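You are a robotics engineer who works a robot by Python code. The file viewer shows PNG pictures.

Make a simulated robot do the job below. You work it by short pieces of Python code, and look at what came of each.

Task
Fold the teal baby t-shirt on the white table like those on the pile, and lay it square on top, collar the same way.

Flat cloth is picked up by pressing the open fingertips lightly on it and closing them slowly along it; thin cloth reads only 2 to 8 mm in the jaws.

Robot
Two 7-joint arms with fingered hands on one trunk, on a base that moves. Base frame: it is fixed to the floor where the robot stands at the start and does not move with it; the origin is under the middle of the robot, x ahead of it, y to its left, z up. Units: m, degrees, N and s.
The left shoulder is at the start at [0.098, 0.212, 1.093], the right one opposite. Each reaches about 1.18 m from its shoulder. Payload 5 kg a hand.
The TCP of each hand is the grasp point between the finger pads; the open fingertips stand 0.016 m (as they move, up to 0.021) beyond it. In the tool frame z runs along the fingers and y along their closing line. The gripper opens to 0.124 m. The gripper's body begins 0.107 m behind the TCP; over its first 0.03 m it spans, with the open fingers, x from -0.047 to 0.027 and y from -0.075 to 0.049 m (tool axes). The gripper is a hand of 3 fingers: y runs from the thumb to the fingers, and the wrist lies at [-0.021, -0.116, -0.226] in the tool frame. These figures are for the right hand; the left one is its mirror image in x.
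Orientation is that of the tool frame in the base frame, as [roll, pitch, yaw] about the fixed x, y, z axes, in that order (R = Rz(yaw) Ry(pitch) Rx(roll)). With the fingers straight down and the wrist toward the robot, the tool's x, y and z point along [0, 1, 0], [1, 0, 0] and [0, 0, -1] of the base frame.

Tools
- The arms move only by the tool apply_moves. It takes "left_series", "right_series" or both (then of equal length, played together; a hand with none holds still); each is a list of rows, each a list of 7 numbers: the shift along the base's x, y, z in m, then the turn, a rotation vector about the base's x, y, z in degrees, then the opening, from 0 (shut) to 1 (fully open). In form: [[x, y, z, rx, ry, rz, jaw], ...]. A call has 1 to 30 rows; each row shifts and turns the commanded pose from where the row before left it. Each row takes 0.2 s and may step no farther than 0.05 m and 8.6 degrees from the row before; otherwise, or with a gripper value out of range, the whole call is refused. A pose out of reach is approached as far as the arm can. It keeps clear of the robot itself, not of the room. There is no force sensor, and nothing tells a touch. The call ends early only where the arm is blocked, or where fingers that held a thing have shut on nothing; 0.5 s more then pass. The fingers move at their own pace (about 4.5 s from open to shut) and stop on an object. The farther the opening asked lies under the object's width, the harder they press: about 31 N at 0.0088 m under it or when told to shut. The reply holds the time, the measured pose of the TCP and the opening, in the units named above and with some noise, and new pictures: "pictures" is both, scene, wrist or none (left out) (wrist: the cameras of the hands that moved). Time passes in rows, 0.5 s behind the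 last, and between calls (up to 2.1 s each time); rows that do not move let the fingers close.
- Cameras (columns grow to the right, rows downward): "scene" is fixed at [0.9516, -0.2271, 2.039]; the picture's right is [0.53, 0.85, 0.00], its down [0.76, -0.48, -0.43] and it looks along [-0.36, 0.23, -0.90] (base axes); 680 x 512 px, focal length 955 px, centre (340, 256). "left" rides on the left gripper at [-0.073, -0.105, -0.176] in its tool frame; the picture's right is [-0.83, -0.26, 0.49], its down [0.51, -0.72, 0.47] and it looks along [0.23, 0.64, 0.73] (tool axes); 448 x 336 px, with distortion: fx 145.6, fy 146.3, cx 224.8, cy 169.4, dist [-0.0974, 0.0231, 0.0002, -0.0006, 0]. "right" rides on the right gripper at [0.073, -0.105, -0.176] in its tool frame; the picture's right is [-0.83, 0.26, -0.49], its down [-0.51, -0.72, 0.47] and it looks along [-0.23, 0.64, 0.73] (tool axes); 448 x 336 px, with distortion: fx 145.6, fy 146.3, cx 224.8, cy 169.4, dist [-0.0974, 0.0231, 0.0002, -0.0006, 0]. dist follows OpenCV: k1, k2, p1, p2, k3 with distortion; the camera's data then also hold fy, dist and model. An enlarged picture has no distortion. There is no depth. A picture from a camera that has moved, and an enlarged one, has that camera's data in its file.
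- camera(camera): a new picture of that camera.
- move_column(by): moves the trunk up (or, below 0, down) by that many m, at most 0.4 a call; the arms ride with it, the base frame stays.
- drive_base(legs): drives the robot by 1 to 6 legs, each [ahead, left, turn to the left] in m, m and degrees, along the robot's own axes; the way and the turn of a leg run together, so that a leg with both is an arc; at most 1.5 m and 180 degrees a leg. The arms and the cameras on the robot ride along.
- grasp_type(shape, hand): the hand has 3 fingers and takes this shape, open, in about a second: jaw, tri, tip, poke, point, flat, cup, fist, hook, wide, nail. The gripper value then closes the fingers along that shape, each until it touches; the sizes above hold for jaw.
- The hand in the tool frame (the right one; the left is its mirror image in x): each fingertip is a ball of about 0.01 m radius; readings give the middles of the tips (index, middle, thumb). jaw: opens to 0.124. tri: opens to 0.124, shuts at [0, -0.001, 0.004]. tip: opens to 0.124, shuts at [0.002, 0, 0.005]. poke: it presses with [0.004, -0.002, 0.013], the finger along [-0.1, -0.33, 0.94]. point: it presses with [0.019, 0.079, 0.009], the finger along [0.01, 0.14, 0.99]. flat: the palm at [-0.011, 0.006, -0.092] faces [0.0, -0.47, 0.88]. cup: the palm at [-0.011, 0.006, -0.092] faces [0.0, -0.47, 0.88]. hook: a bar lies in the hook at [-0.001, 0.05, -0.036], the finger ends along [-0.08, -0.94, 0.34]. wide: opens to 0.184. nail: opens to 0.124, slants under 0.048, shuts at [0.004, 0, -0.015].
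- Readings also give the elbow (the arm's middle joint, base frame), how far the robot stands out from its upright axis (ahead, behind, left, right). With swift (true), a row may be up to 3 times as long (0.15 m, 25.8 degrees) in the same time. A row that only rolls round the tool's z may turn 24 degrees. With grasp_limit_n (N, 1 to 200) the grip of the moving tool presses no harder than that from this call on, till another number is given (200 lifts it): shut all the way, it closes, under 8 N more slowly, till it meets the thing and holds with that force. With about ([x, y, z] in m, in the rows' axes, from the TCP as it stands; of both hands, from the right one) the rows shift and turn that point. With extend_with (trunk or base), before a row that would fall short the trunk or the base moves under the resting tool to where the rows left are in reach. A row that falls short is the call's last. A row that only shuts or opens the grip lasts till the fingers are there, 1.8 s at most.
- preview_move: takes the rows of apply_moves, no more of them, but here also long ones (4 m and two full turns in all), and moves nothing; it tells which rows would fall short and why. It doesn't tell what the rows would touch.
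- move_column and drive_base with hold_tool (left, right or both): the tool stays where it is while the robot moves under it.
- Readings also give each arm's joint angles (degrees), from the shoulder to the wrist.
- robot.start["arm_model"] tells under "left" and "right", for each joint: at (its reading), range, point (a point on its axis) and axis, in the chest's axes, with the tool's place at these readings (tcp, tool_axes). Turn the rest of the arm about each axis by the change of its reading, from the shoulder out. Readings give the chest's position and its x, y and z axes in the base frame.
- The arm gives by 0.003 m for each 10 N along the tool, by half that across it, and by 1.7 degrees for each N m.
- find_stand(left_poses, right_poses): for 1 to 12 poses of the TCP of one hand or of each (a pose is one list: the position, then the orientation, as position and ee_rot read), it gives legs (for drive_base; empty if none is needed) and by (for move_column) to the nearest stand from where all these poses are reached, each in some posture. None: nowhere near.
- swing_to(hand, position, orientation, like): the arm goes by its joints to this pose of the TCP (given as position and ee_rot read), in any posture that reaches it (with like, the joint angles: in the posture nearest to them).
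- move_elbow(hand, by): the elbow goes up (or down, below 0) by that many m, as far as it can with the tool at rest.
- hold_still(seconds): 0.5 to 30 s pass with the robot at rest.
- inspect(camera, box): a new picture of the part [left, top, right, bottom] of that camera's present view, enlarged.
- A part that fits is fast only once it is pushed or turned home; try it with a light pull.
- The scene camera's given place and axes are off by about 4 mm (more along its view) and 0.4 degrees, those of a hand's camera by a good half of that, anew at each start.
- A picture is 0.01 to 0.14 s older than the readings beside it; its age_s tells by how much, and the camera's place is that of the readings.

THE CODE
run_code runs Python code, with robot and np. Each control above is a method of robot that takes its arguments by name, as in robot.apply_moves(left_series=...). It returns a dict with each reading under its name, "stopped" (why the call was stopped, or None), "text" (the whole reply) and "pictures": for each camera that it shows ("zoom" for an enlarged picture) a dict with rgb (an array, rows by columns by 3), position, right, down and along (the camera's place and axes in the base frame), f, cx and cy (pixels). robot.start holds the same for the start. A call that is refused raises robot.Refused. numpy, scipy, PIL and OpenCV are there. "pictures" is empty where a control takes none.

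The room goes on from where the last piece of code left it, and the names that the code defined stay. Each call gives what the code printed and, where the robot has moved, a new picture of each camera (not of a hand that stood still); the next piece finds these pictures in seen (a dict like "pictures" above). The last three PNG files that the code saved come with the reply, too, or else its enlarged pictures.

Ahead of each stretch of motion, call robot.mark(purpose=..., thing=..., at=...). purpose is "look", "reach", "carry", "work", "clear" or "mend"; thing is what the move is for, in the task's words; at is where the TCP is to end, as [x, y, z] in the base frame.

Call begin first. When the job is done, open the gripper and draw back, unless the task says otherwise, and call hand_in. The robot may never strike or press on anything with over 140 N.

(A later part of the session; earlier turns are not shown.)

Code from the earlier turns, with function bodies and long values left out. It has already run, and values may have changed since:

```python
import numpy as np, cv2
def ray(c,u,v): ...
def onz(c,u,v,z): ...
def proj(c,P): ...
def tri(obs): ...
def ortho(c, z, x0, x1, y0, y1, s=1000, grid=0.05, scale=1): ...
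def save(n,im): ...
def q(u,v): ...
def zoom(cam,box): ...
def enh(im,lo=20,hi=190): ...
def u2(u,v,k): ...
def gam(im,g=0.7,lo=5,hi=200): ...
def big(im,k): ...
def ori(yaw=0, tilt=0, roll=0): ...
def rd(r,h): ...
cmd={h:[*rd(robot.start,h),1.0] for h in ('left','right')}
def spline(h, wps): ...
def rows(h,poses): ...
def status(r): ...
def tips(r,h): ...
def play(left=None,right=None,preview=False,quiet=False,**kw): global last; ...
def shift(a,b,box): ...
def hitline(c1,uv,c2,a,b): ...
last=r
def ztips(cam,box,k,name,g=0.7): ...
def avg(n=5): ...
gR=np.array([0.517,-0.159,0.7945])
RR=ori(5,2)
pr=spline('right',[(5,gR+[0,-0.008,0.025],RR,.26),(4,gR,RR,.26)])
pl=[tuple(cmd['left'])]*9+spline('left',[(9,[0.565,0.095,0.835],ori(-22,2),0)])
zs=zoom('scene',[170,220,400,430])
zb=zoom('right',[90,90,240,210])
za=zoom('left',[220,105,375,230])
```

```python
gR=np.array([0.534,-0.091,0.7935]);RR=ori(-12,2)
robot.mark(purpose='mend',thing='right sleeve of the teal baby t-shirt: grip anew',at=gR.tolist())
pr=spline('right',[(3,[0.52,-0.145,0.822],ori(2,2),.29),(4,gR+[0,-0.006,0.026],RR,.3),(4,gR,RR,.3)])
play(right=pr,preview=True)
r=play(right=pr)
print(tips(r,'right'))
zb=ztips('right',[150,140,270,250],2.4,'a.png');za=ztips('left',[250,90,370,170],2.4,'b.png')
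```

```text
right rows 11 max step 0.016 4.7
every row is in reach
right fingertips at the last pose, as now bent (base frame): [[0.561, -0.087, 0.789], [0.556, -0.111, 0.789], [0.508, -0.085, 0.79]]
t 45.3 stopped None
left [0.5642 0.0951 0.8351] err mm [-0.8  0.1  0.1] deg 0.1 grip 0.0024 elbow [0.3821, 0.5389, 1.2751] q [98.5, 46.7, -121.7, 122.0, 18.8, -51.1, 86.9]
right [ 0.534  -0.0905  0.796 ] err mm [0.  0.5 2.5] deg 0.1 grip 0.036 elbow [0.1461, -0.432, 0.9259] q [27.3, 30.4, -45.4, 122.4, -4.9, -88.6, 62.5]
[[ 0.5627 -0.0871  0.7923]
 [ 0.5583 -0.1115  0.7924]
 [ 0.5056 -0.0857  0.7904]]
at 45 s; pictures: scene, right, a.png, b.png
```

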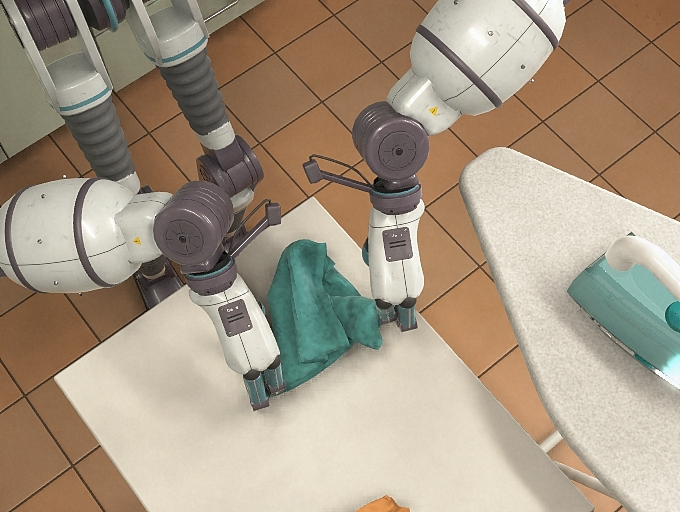

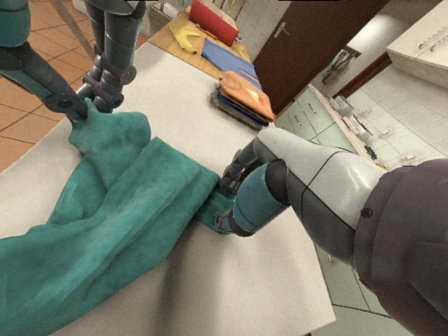

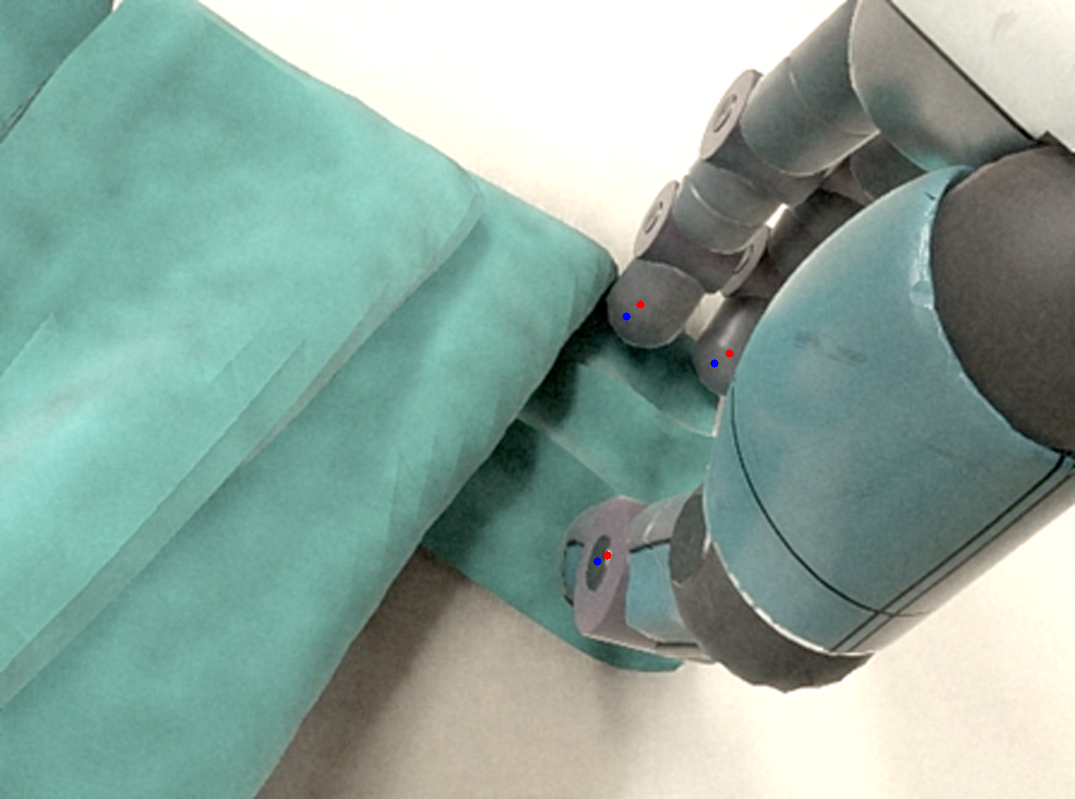

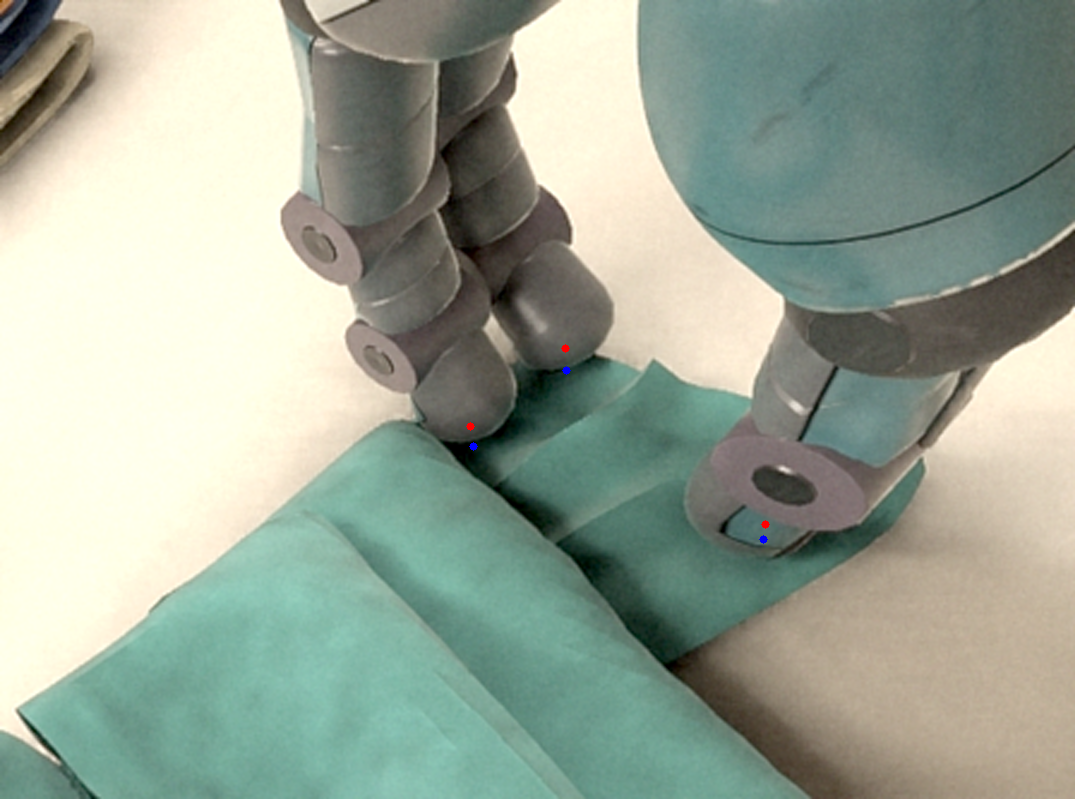

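```python
gR[2]=0.7942
r=play(right=spline('right',[(1,gR,RR,.27),(8,gR,RR,0),(3,gR,RR,0)]))
print(r['right_fingertips'])
robot.mark(purpose='work',thing='teal baby t-shirt: lift by the sleeves',at=[0.55,-0.12,0.84])
r=play(right=spline('right',[(5,gR+[0.012,-0.025,0.045],ori(-3,2),0)]))
print(r['right_fingertips'])
za=zoom('left',[180,70,380,245]);save('a.png',big(gam(za['rgb']),2.4));zb=zoom('right',[60,90,260,260]);save('b.png',big(gam(zb['rgb']),2.4))
```

```text
t 48.3 stopped None
left [0.5647 0.095  0.8349] err mm [-0.3  0.  -0.1] deg 0.1 grip 0.0024 elbow [0.3821, 0.5389, 1.2751] q [98.6, 46.7, -121.7, 122.1, 18.8, -51.2, 86.9]
right [ 0.5337 -0.0906  0.7942] err mm [-0.3  0.4  0. ] deg 0.3 grip 0.0056 elbow [0.145, -0.432, 0.9262] q [27.2, 30.4, -45.5, 122.4, -5.1, -88.3, 62.6]
[[0.0107, 0.0107, 0.0044], [-0.0141, 0.0093, 0.0034], [0.0002, -0.0047, 0.0008]]
t 49.8 stopped None
left [0.5647 0.0949 0.835 ] err mm [-0.3 -0.1  0. ] deg 0.1 grip 0.0024 elbow [0.3819, 0.5389, 1.2741] q [98.6, 46.8, -121.6, 122.1, 18.8, -51.2, 86.9]
right [ 0.5464 -0.1155  0.8395] err mm [0.4 0.5 0.3] deg 0.3 grip 0.0034 elbow [0.1629, -0.4739, 0.956] q [30.4, 36.1, -42.9, 126.3, 5.1, -85.6, 55.5]
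[[0.0118, 0.0094, 0.0042], [-0.0158, 0.0084, 0.0034], [0.0002, -0.0047, 0.0008]]
at 51 s; pictures: scene, right, a.png, b.png
```

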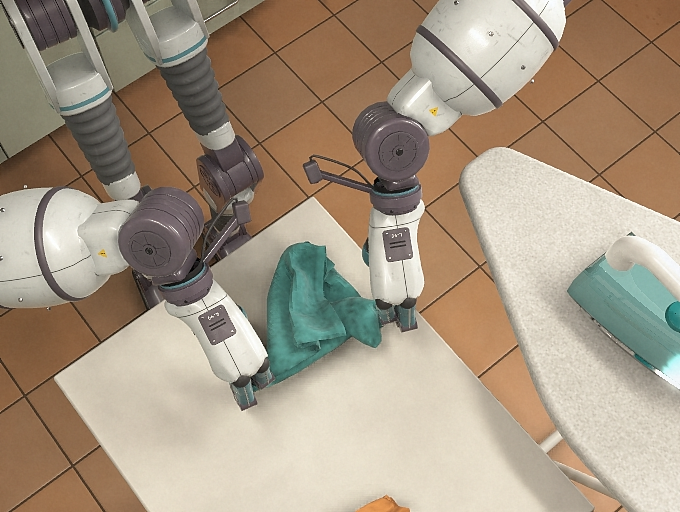

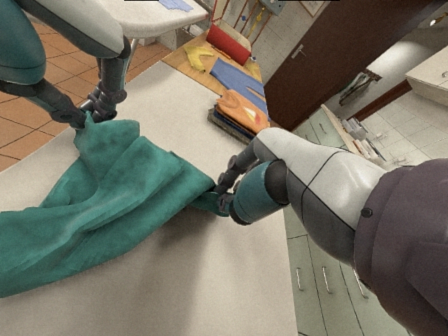

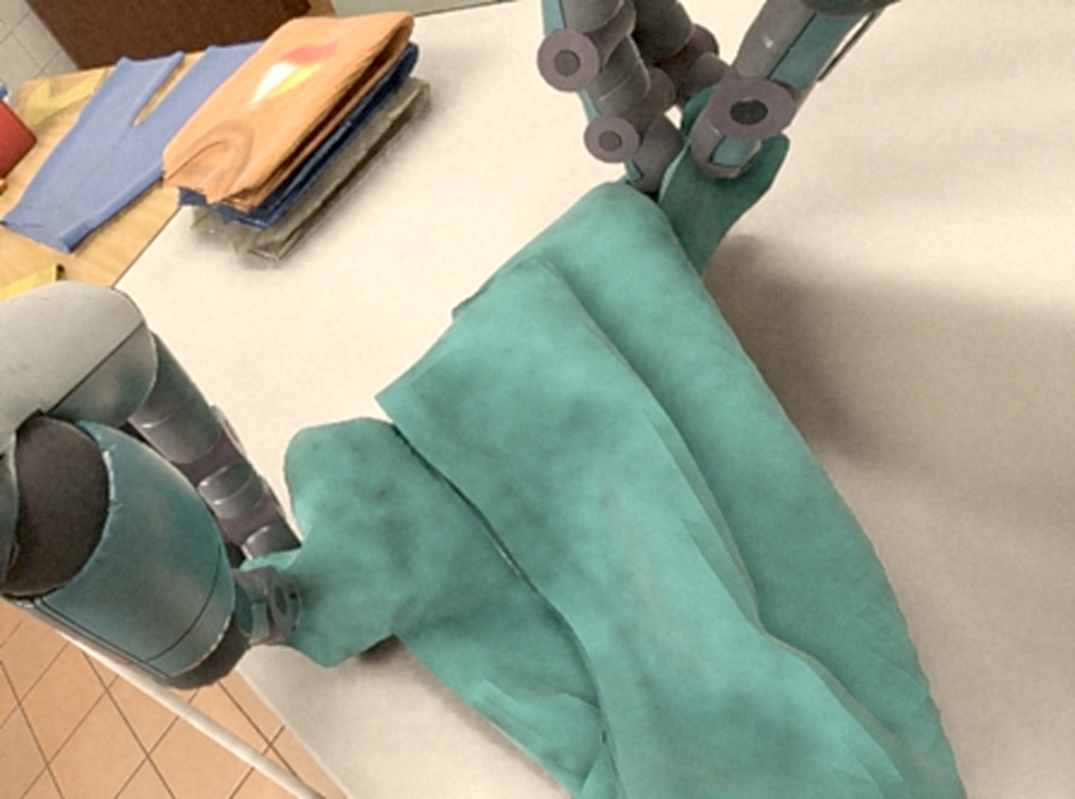

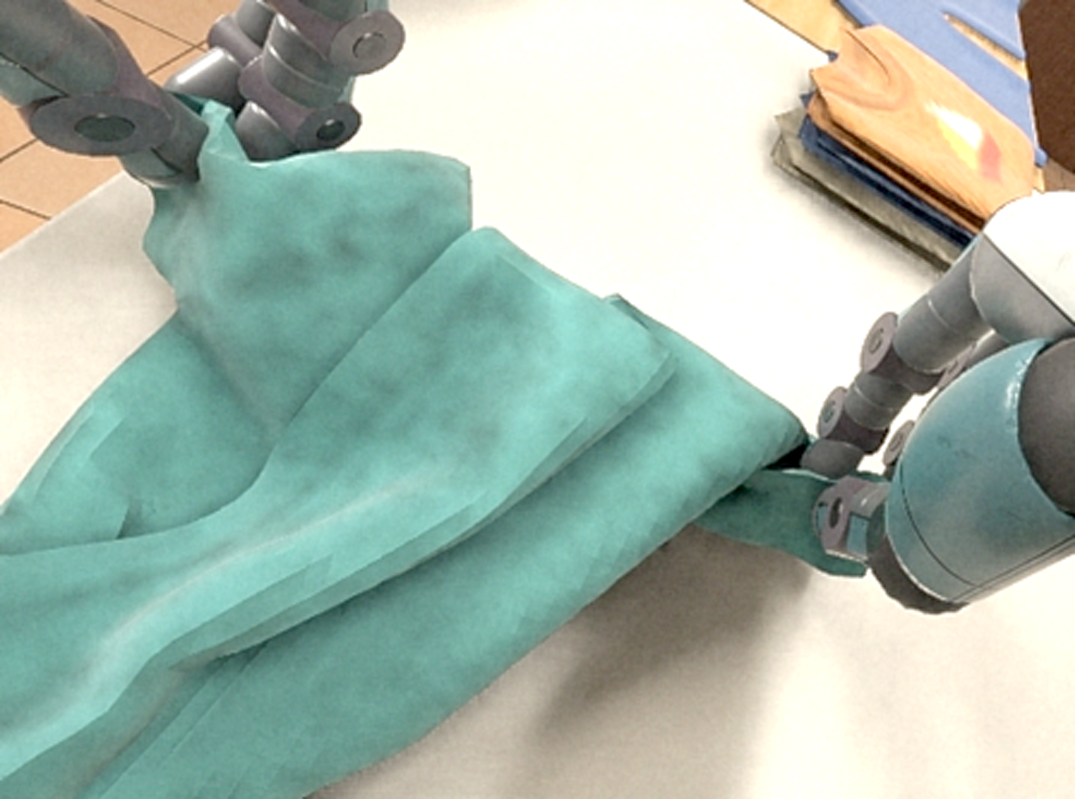

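```python
robot.mark(purpose='work',thing='teal baby t-shirt: lift and spread',at=[0.57,0.04,1.13])
pl=spline('left',[(6,[0.56,0.07,0.94],ori(-18,2),0),(10,[0.57,0.04,1.13],ori(-12,2),0)])
pr=spline('right',[(6,[0.555,-0.165,0.94],ori(3,2),0),(10,[0.57,-0.21,1.13],ori(10,2),0)])
pv=play(left=pl,right=pr,preview=True)
if 'every row' in pv['text']:
    r=play(left=pl,right=pr)
    zs=zoom('scene',[100,180,420,460]);save('a.png',big(gam(zs['rgb']),1.6))
    za=zoom('left',[180,60,400,280]);save('b.png',big(gam(za['rgb']),2.4));zb=zoom('right',[40,60,260,280]);save('c.png',big(gam(zb['rgb']),2.4))
```

```text
left rows 16 max step 0.024 0.8
right rows 16 max step 0.024 1.2
every row is in reach
left fingertips at the last pose, as now bent (base frame): [[0.581, 0.034, 1.125], [0.582, 0.054, 1.126], [0.564, 0.046, 1.128]]
right fingertips at the last pose, as now bent (base frame): [[0.577, -0.196, 1.126], [0.581, -0.224, 1.127], [0.564, -0.21, 1.129]]
t 55.6 stopped None
left [0.5691 0.0395 1.1303] err mm [-0.9 -0.5  0.3] deg 0.3 grip 0.0024 elbow [0.392, 0.5159, 1.4431] q [123.9, 43.5, -107.7, 132.8, 56.4, -70.4, 85.9]
right [ 0.5693 -0.2089  1.1306] err mm [-0.7  1.1  0.6] deg 0.2 grip 0.0012 elbow [0.2617, -0.5568, 1.093] q [52.8, 47.9, -23.9, 135.5, 47.6, -99.8, 41.0]
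at 57 s; pictures: scene, right, left, a.png, b.png, c.png
```

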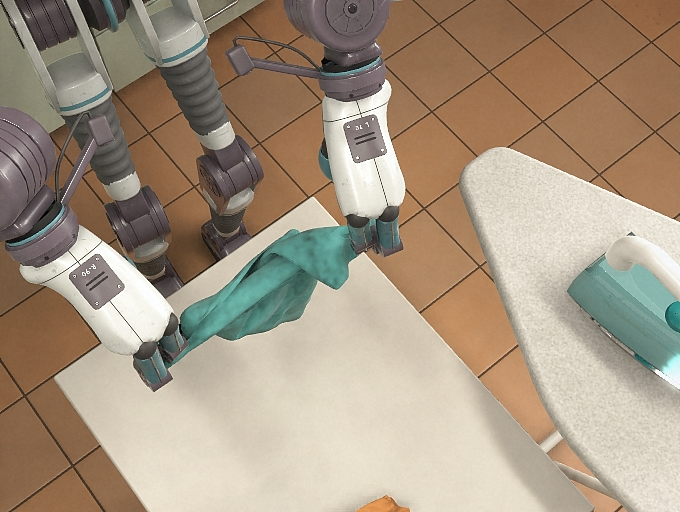

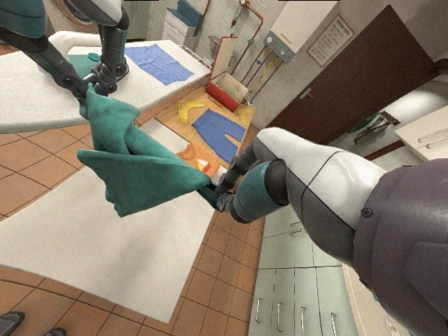

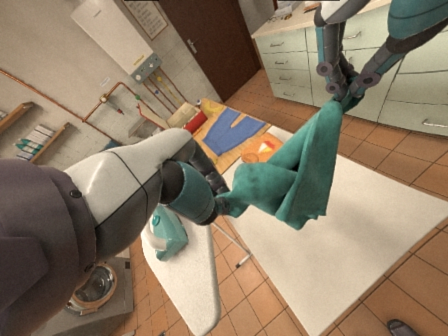

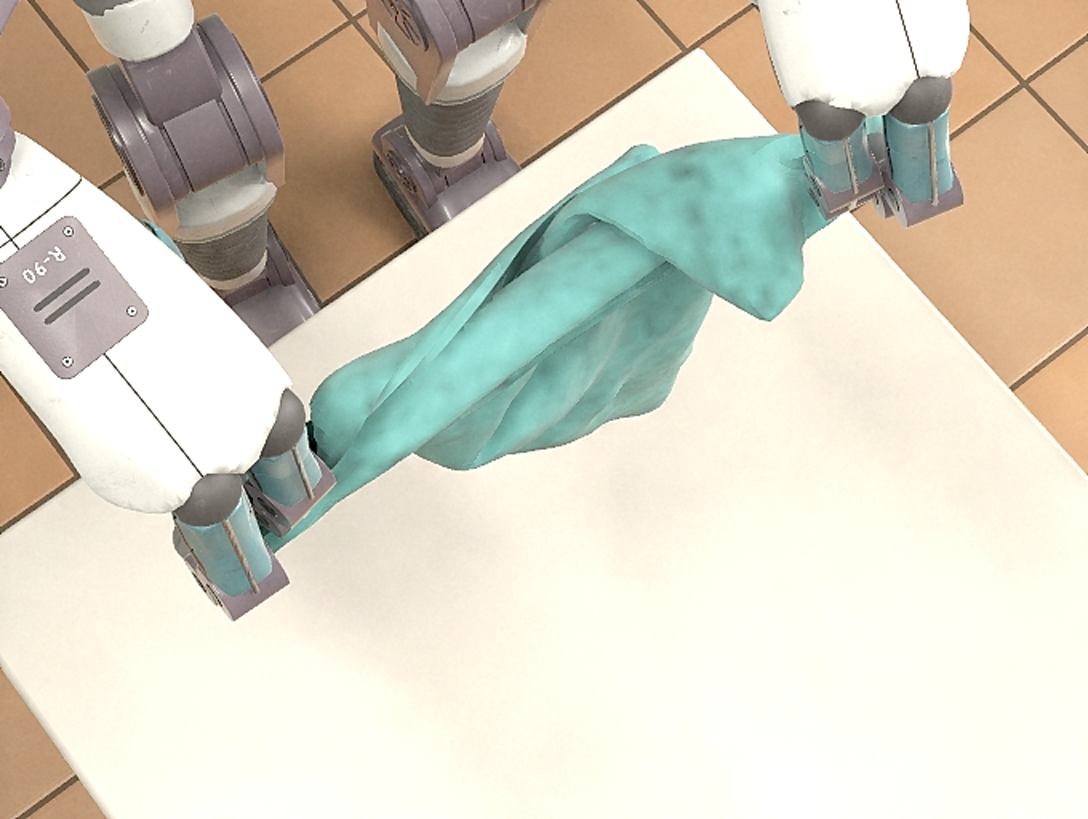

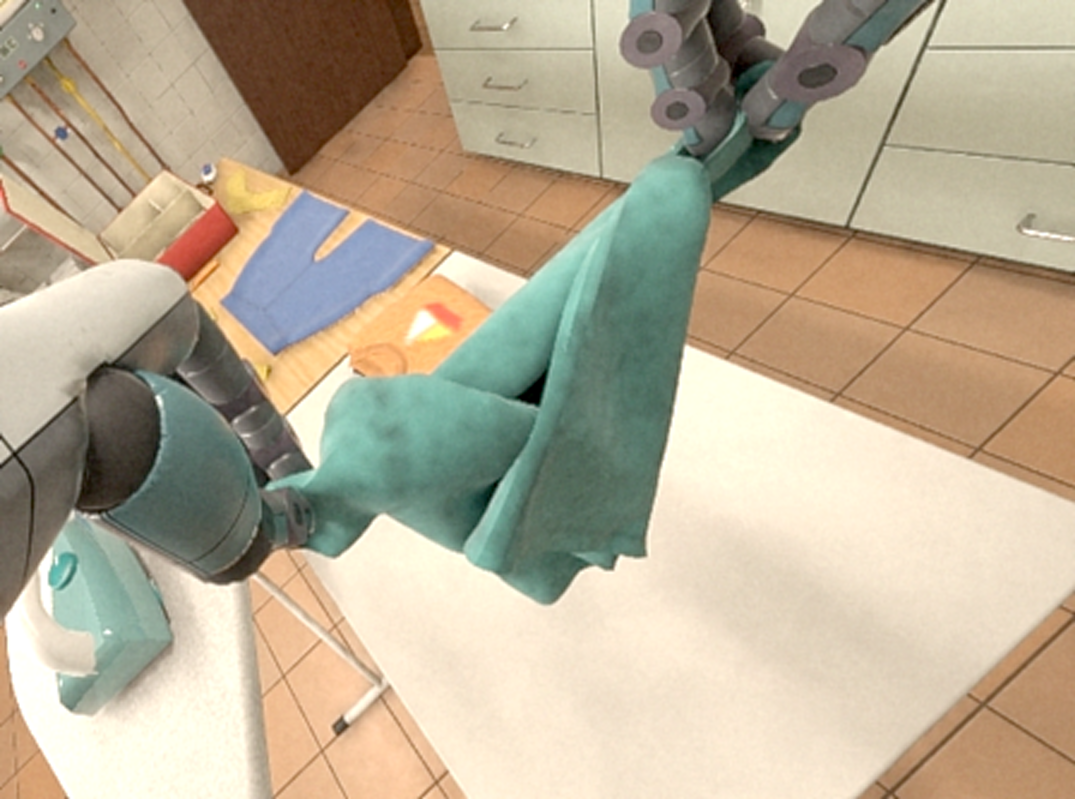

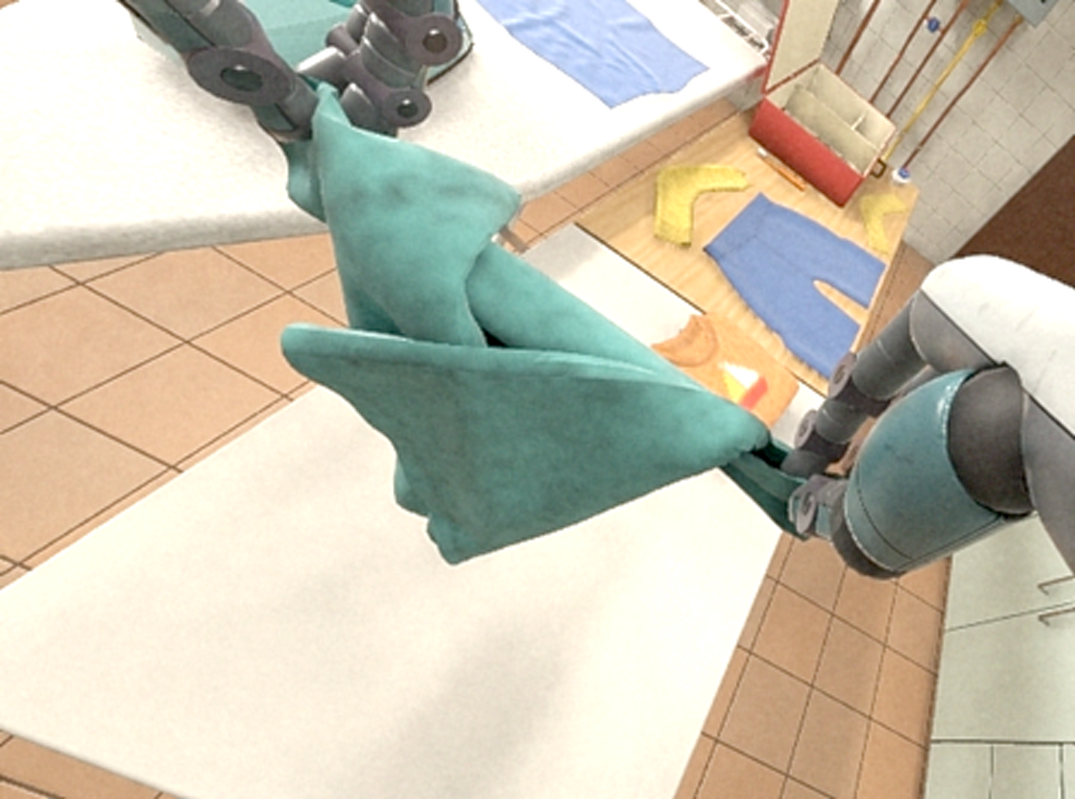

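```python
zs=zoom('scene',[160,210,370,380]);save('a.png',big(gam(zs['rgb'],0.8),1.8))
za=zoom('left',[215,90,365,240]);save('b.png',big(gam(za['rgb'],0.6),3))
zb=zoom('right',[65,75,230,225]);save('c.png',big(gam(zb['rgb'],0.6),3))
print(last['right_fingertips'],last['left_fingertips'])
```

```text
[[0.0104, 0.0111, 0.0058], [-0.0155, 0.0073, 0.0031], [0.001, -0.003, 0.0009]] [[-0.0037, 0.0126, 0.0054], [0.0152, 0.01, 0.0043], [0.0033, -0.0071, 0.0026]]
at 57 s; pictures: a.png, b.png, c.png
```

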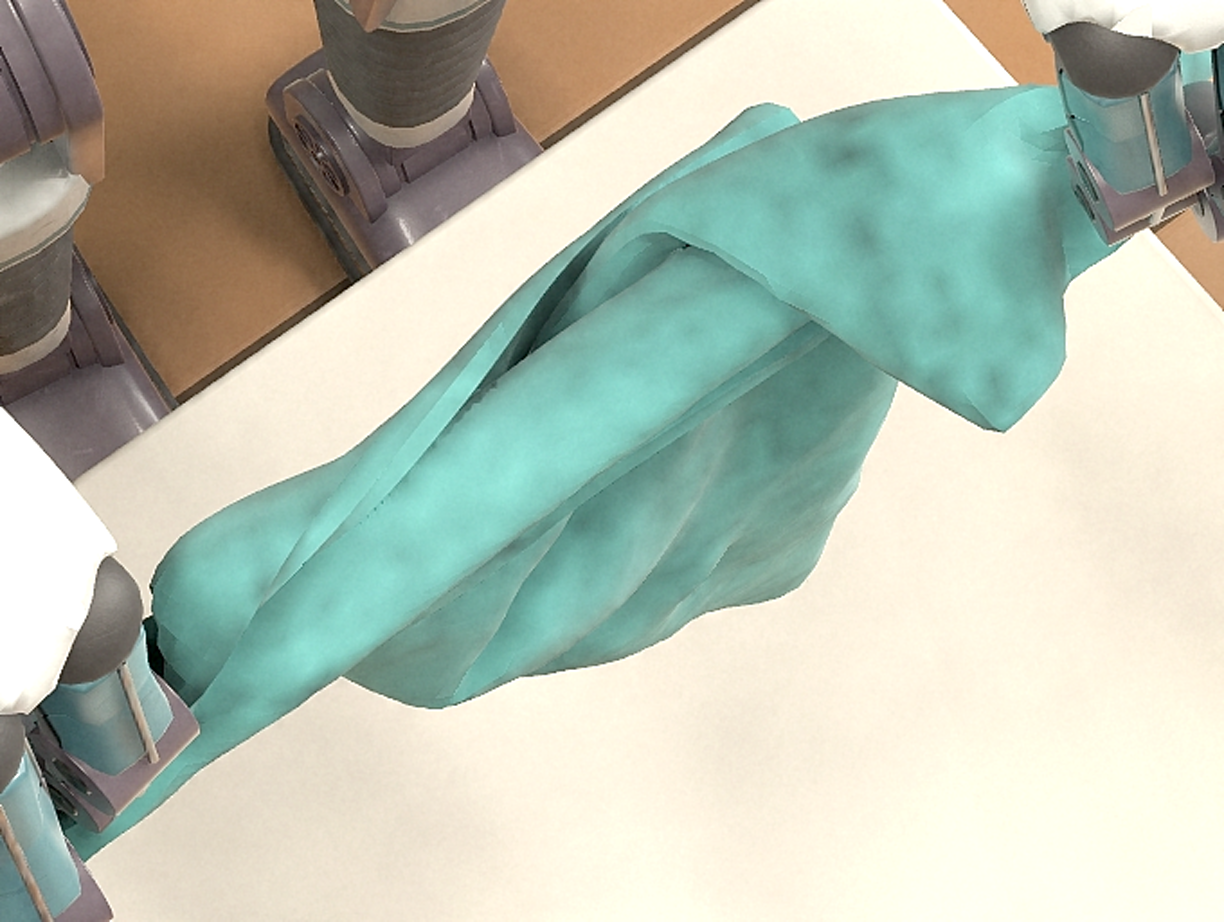

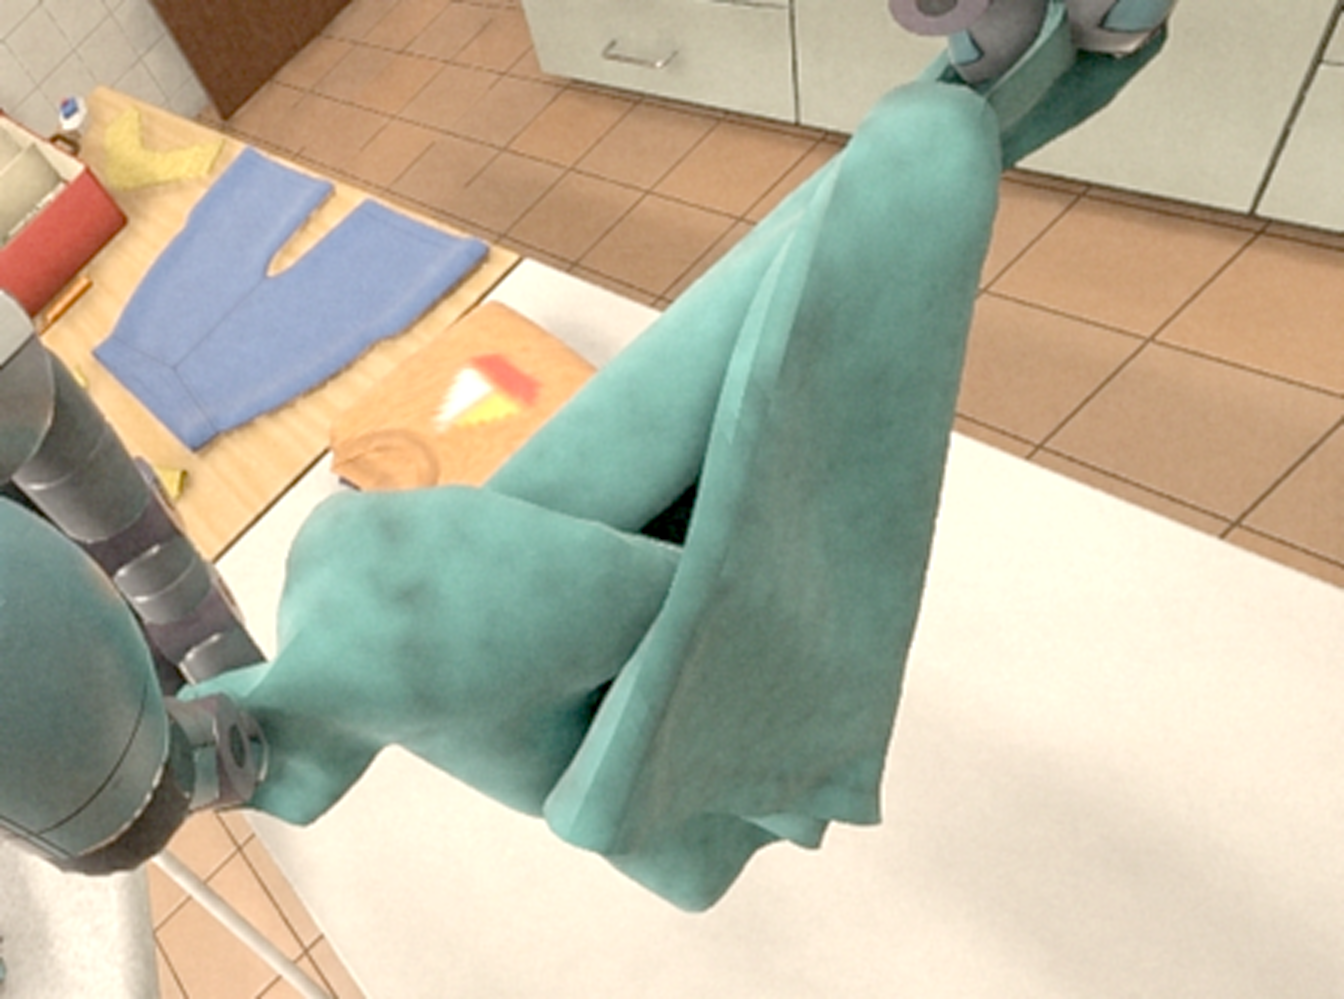

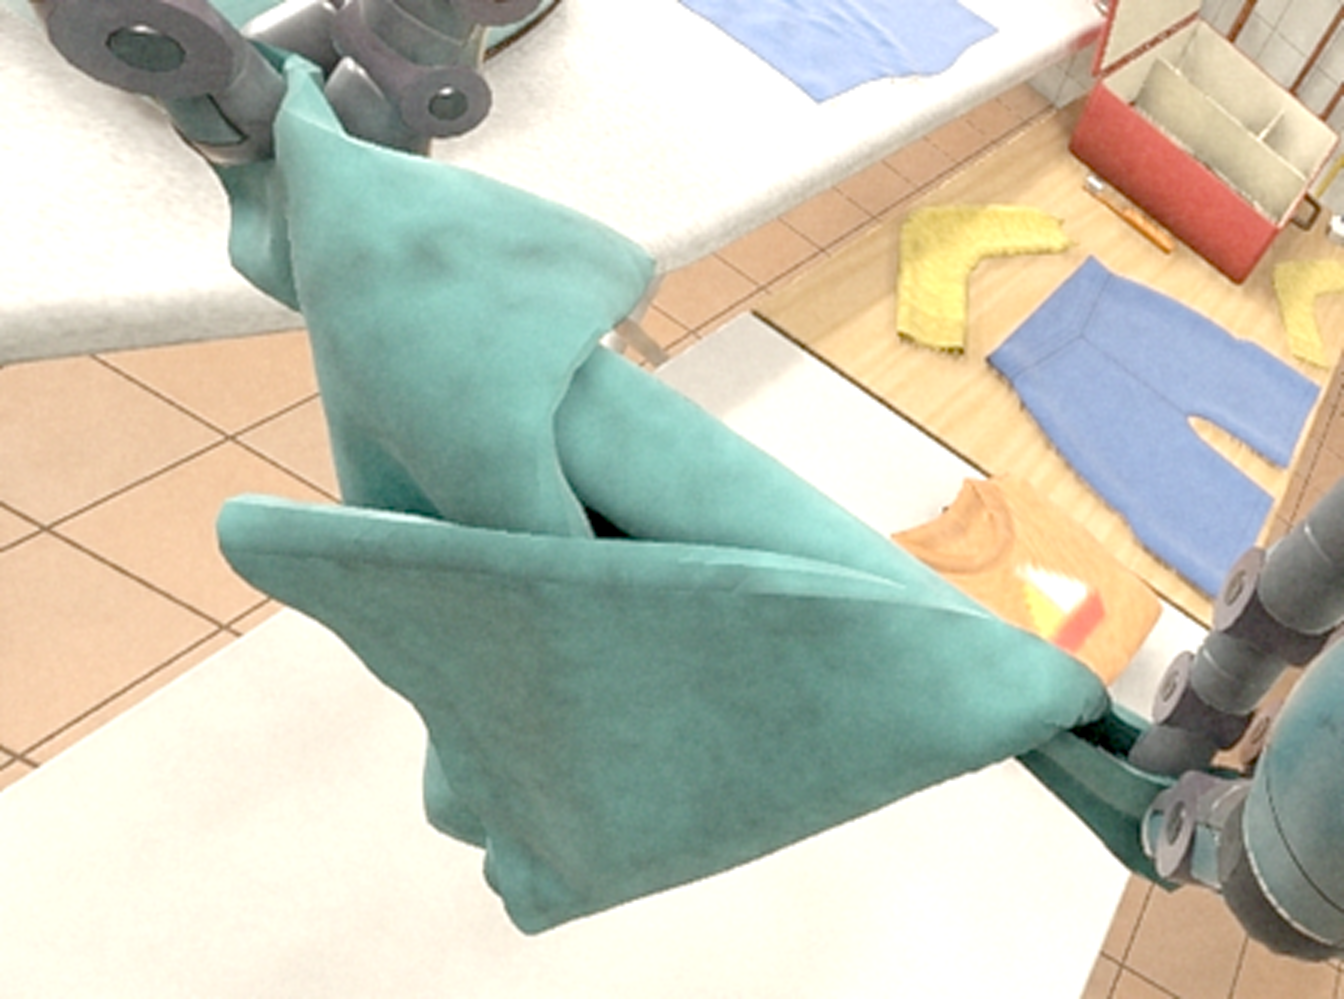

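```python
def T3(r_=None,l_=None,s_=None,kr=3,kl=3,ks=1.8):
    o=[]
    if r_: o.append((zb,*u2(*r_,kr)))
    if l_: o.append((za,*u2(*l_,kl)))
    if s_: o.append((zs,*u2(*s_,ks)))
    return tri(o)
print('P1',T3((222,520),(560,835),(770,105)))
print('P2',T3((530,932),(880,822)))
print('P2b',T3((488,875),(820,847)))
print('P3',T3((430,820),(700,908)))
print('Q',T3((1105,700),(935,85),(155,590)))
print('N',T3((655,262),(340,495),(1000,430)))
print('L armpit',T3((300,310),(390,745)))
for n,p in [('P2',T3((530,932),(880,822))[0]),('P2b',T3((488,875),(820,847))[0]),('P3',T3((430,820),(700,908))[0])]: print(n,proj(zs,p)*1.8)
```

```text
P1 (array([ 0.512 , -0.0068,  1.0856]), [0.0026, 0.005, 0.0028])
P2 (array([ 0.5039, -0.0838,  0.9433]), [0.0003, 0.0003])
P2b (array([ 0.5079, -0.0632,  0.9513]), [0.0007, 0.0007])
P3 (array([ 0.5214, -0.0226,  0.9058]), [0.001, 0.001])
Q (array([ 0.5671, -0.1704,  1.1443]), [0.0035, 0.0055, 0.0036])
N (array([ 0.61  , -0.0158,  1.1188]), [0.0004, 0.0006, 0.0004])
L armpit (array([0.5481, 0.0143, 1.1056]), [0.0011, 0.0011])
P2 [[501.9303447  522.42938828]]
P2b [[585.94911078 477.9997934 ]]
P3 [[777.38249717 513.24173944]]
at 57 s; pictures: none, as the robot has not moved
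```

```python
robot.mark(purpose='mend',thing='teal baby t-shirt: let the twisted sleeve go',at=[0.57,-0.02,1.24])
pl=spline('left',[(7,[0.57,-0.02,1.24],ori(-25,2),0),(10,None,None,0)])
pr=spline('right',[(5,[0.57,-0.245,1.17],ori(15,2),0),(4,[0.57,-0.255,1.165],ori(18,2),0.25),(8,[0.56,-0.30,1.0],ori(35,2),0.35)])
pv=play(left=pl,right=pr,preview=True)
if 'every row' in pv['text']:
    r=play(left=pl,right=pr)
    zs=zoom('scene',[160,160,420,420]);save('a.png',big(gam(zs['rgb']),1.6))
    za=zoom('left',[180,130,330,280]);save('b.png',big(gam(za['rgb']),2.4));zb=zoom('right',[0,0,240,200]);save('c.png',big(gam(zb['rgb']),2.4))
```

```text
left rows 17 max step 0.025 2.6
right rows 17 max step 0.029 2.8
every row is in reach
left fingertips at the last pose, as now bent (base frame): [[0.579, -0.029, 1.235], [0.585, -0.01, 1.236], [0.565, -0.014, 1.237]]
right fingertips at the last pose, as now bent (base frame): [[0.563, -0.285, 0.995], [0.575, -0.309, 0.997], [0.557, -0.301, 0.999]]
t 60.4 stopped None
left [ 0.5696 -0.0197  1.2402] err mm [-0.4  0.3  0.2] deg 0.2 grip 0.0024 elbow [0.3939, 0.4858, 1.502] q [131.6, 39.1, -100.5, 127.2, 72.8, -66.3, 70.2]
right [ 0.5599 -0.3002  0.9999] err mm [-0.1 -0.2 -0.1] deg 0.2 grip 0.0416 elbow [0.113, -0.6182, 1.0941] q [25.3, 58.8, -9.4, 126.0, 63.6, -69.6, 2.4]
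at 62 s; pictures: scene, right, left, a.png, b.png, c.png
```

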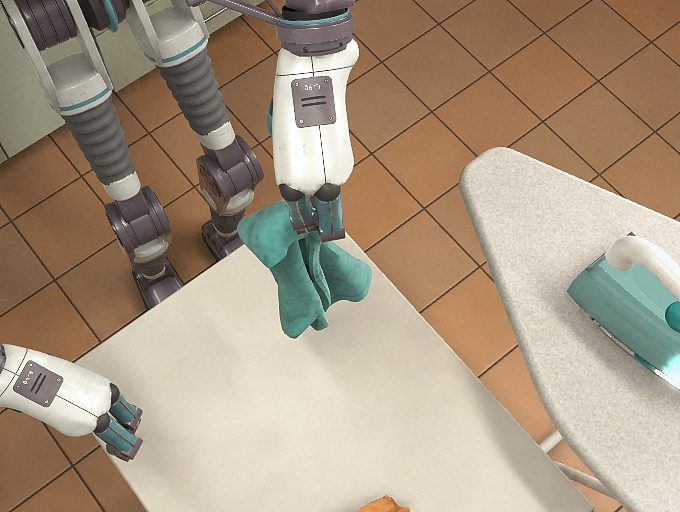

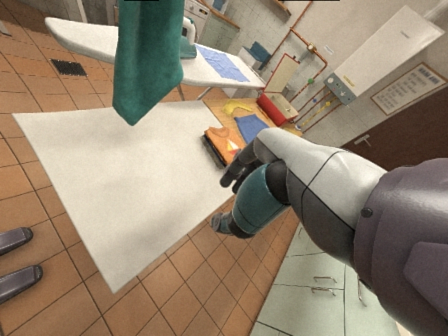

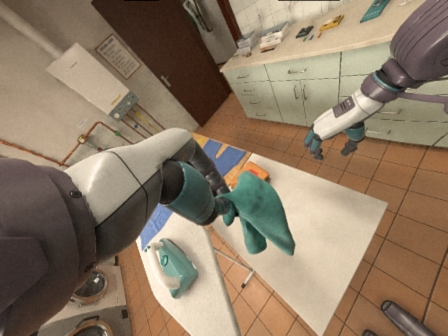

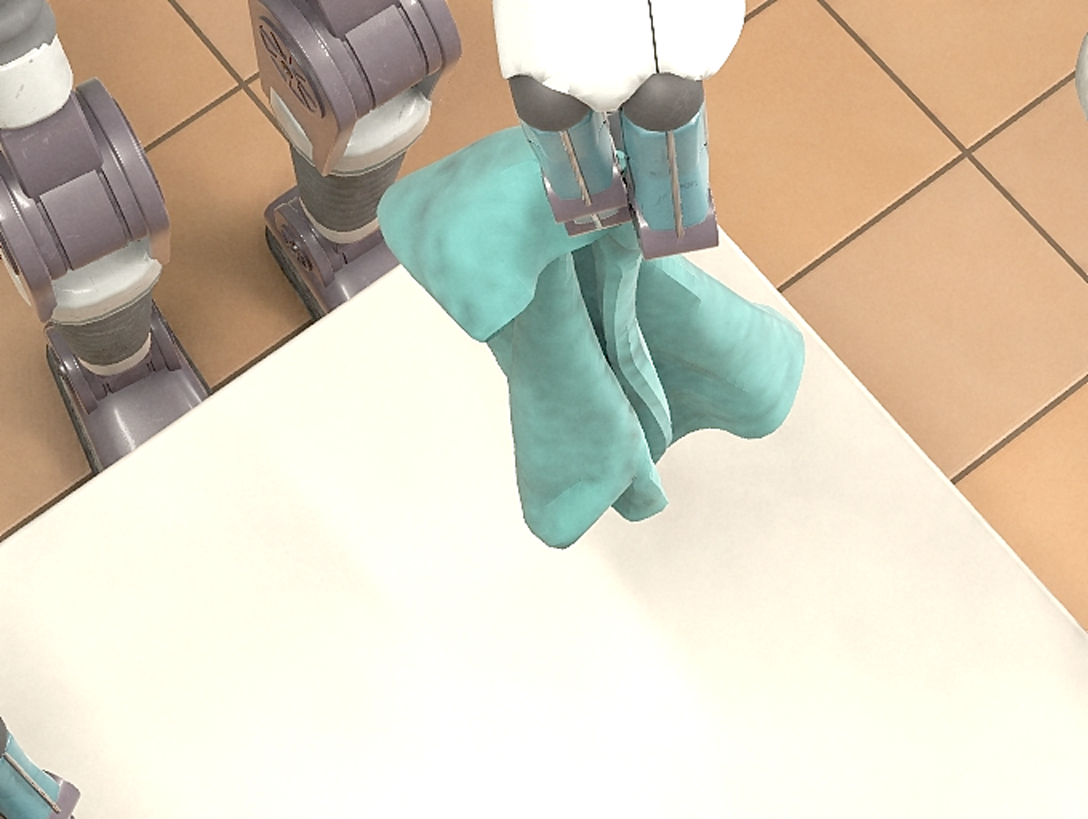

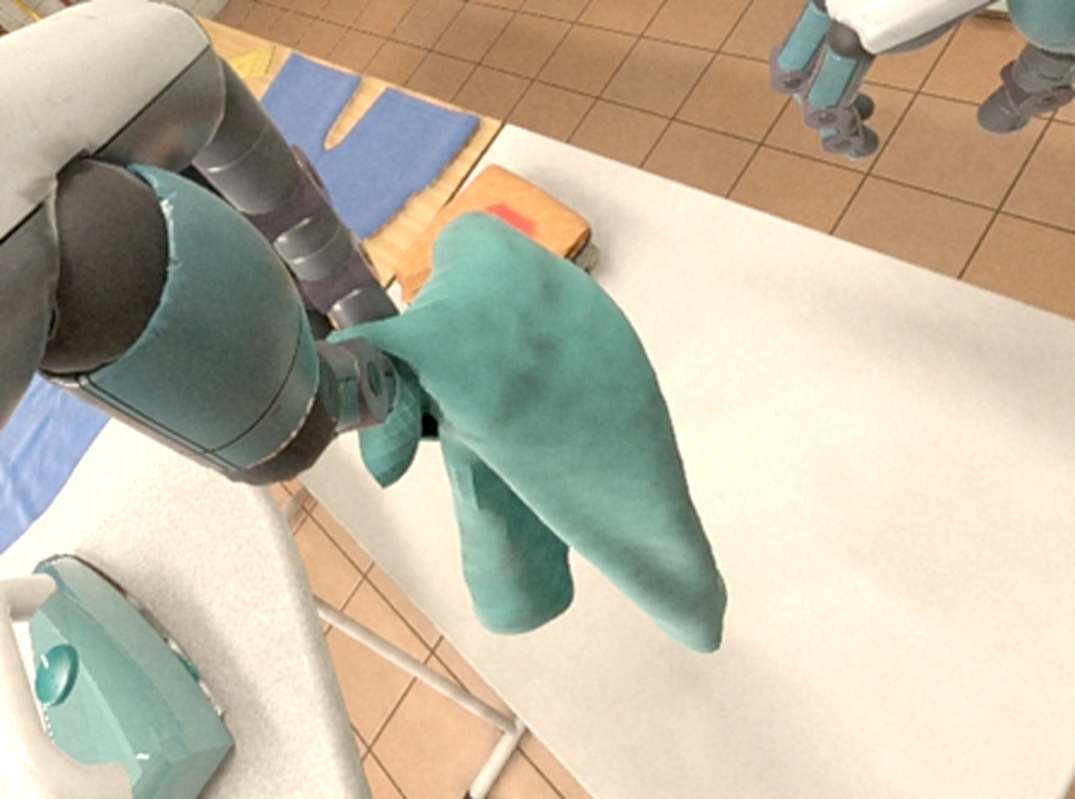

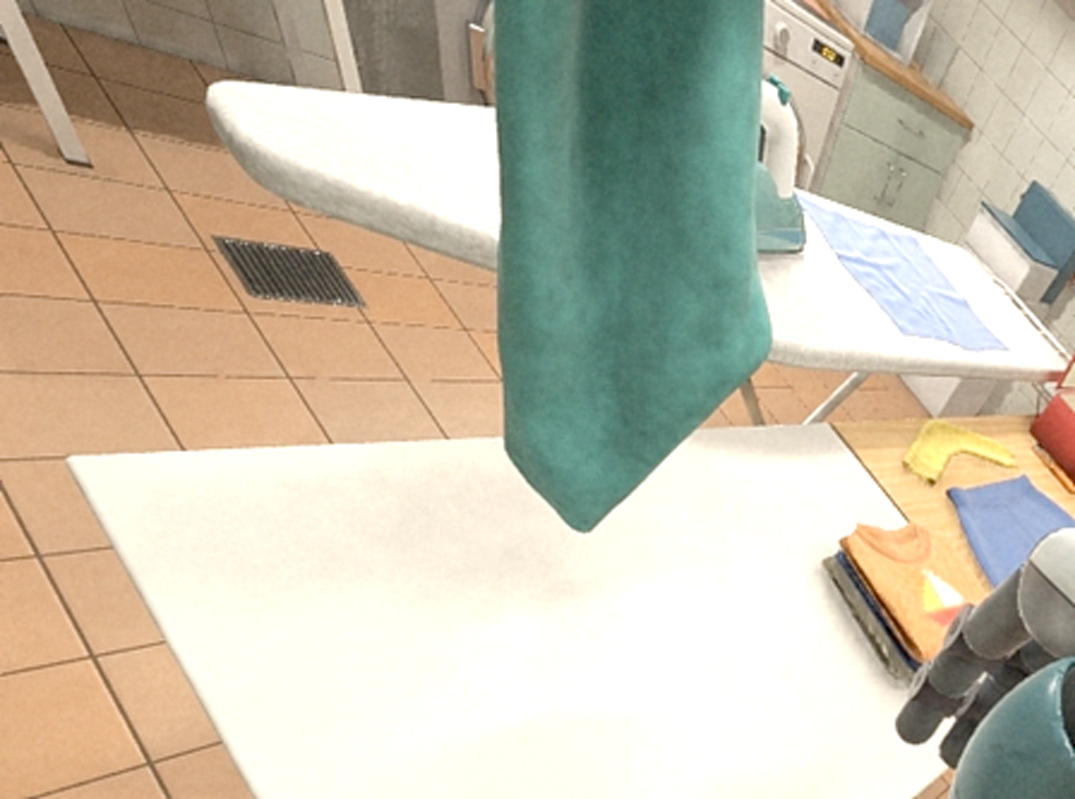

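```python
zs=zoom('scene',[230,190,385,345]);save('a.png',big(gam(zs['rgb'],0.8),2.0))
za=zoom('left',[210,160,310,265]);save('b.png',big(gam(za['rgb'],0.6),3))
zb=zoom('right',[95,0,200,130]);save('c.png',big(gam(zb['rgb'],0.6),3))
```

```text
at 65 s; pictures: a.png, b.png, c.png
```

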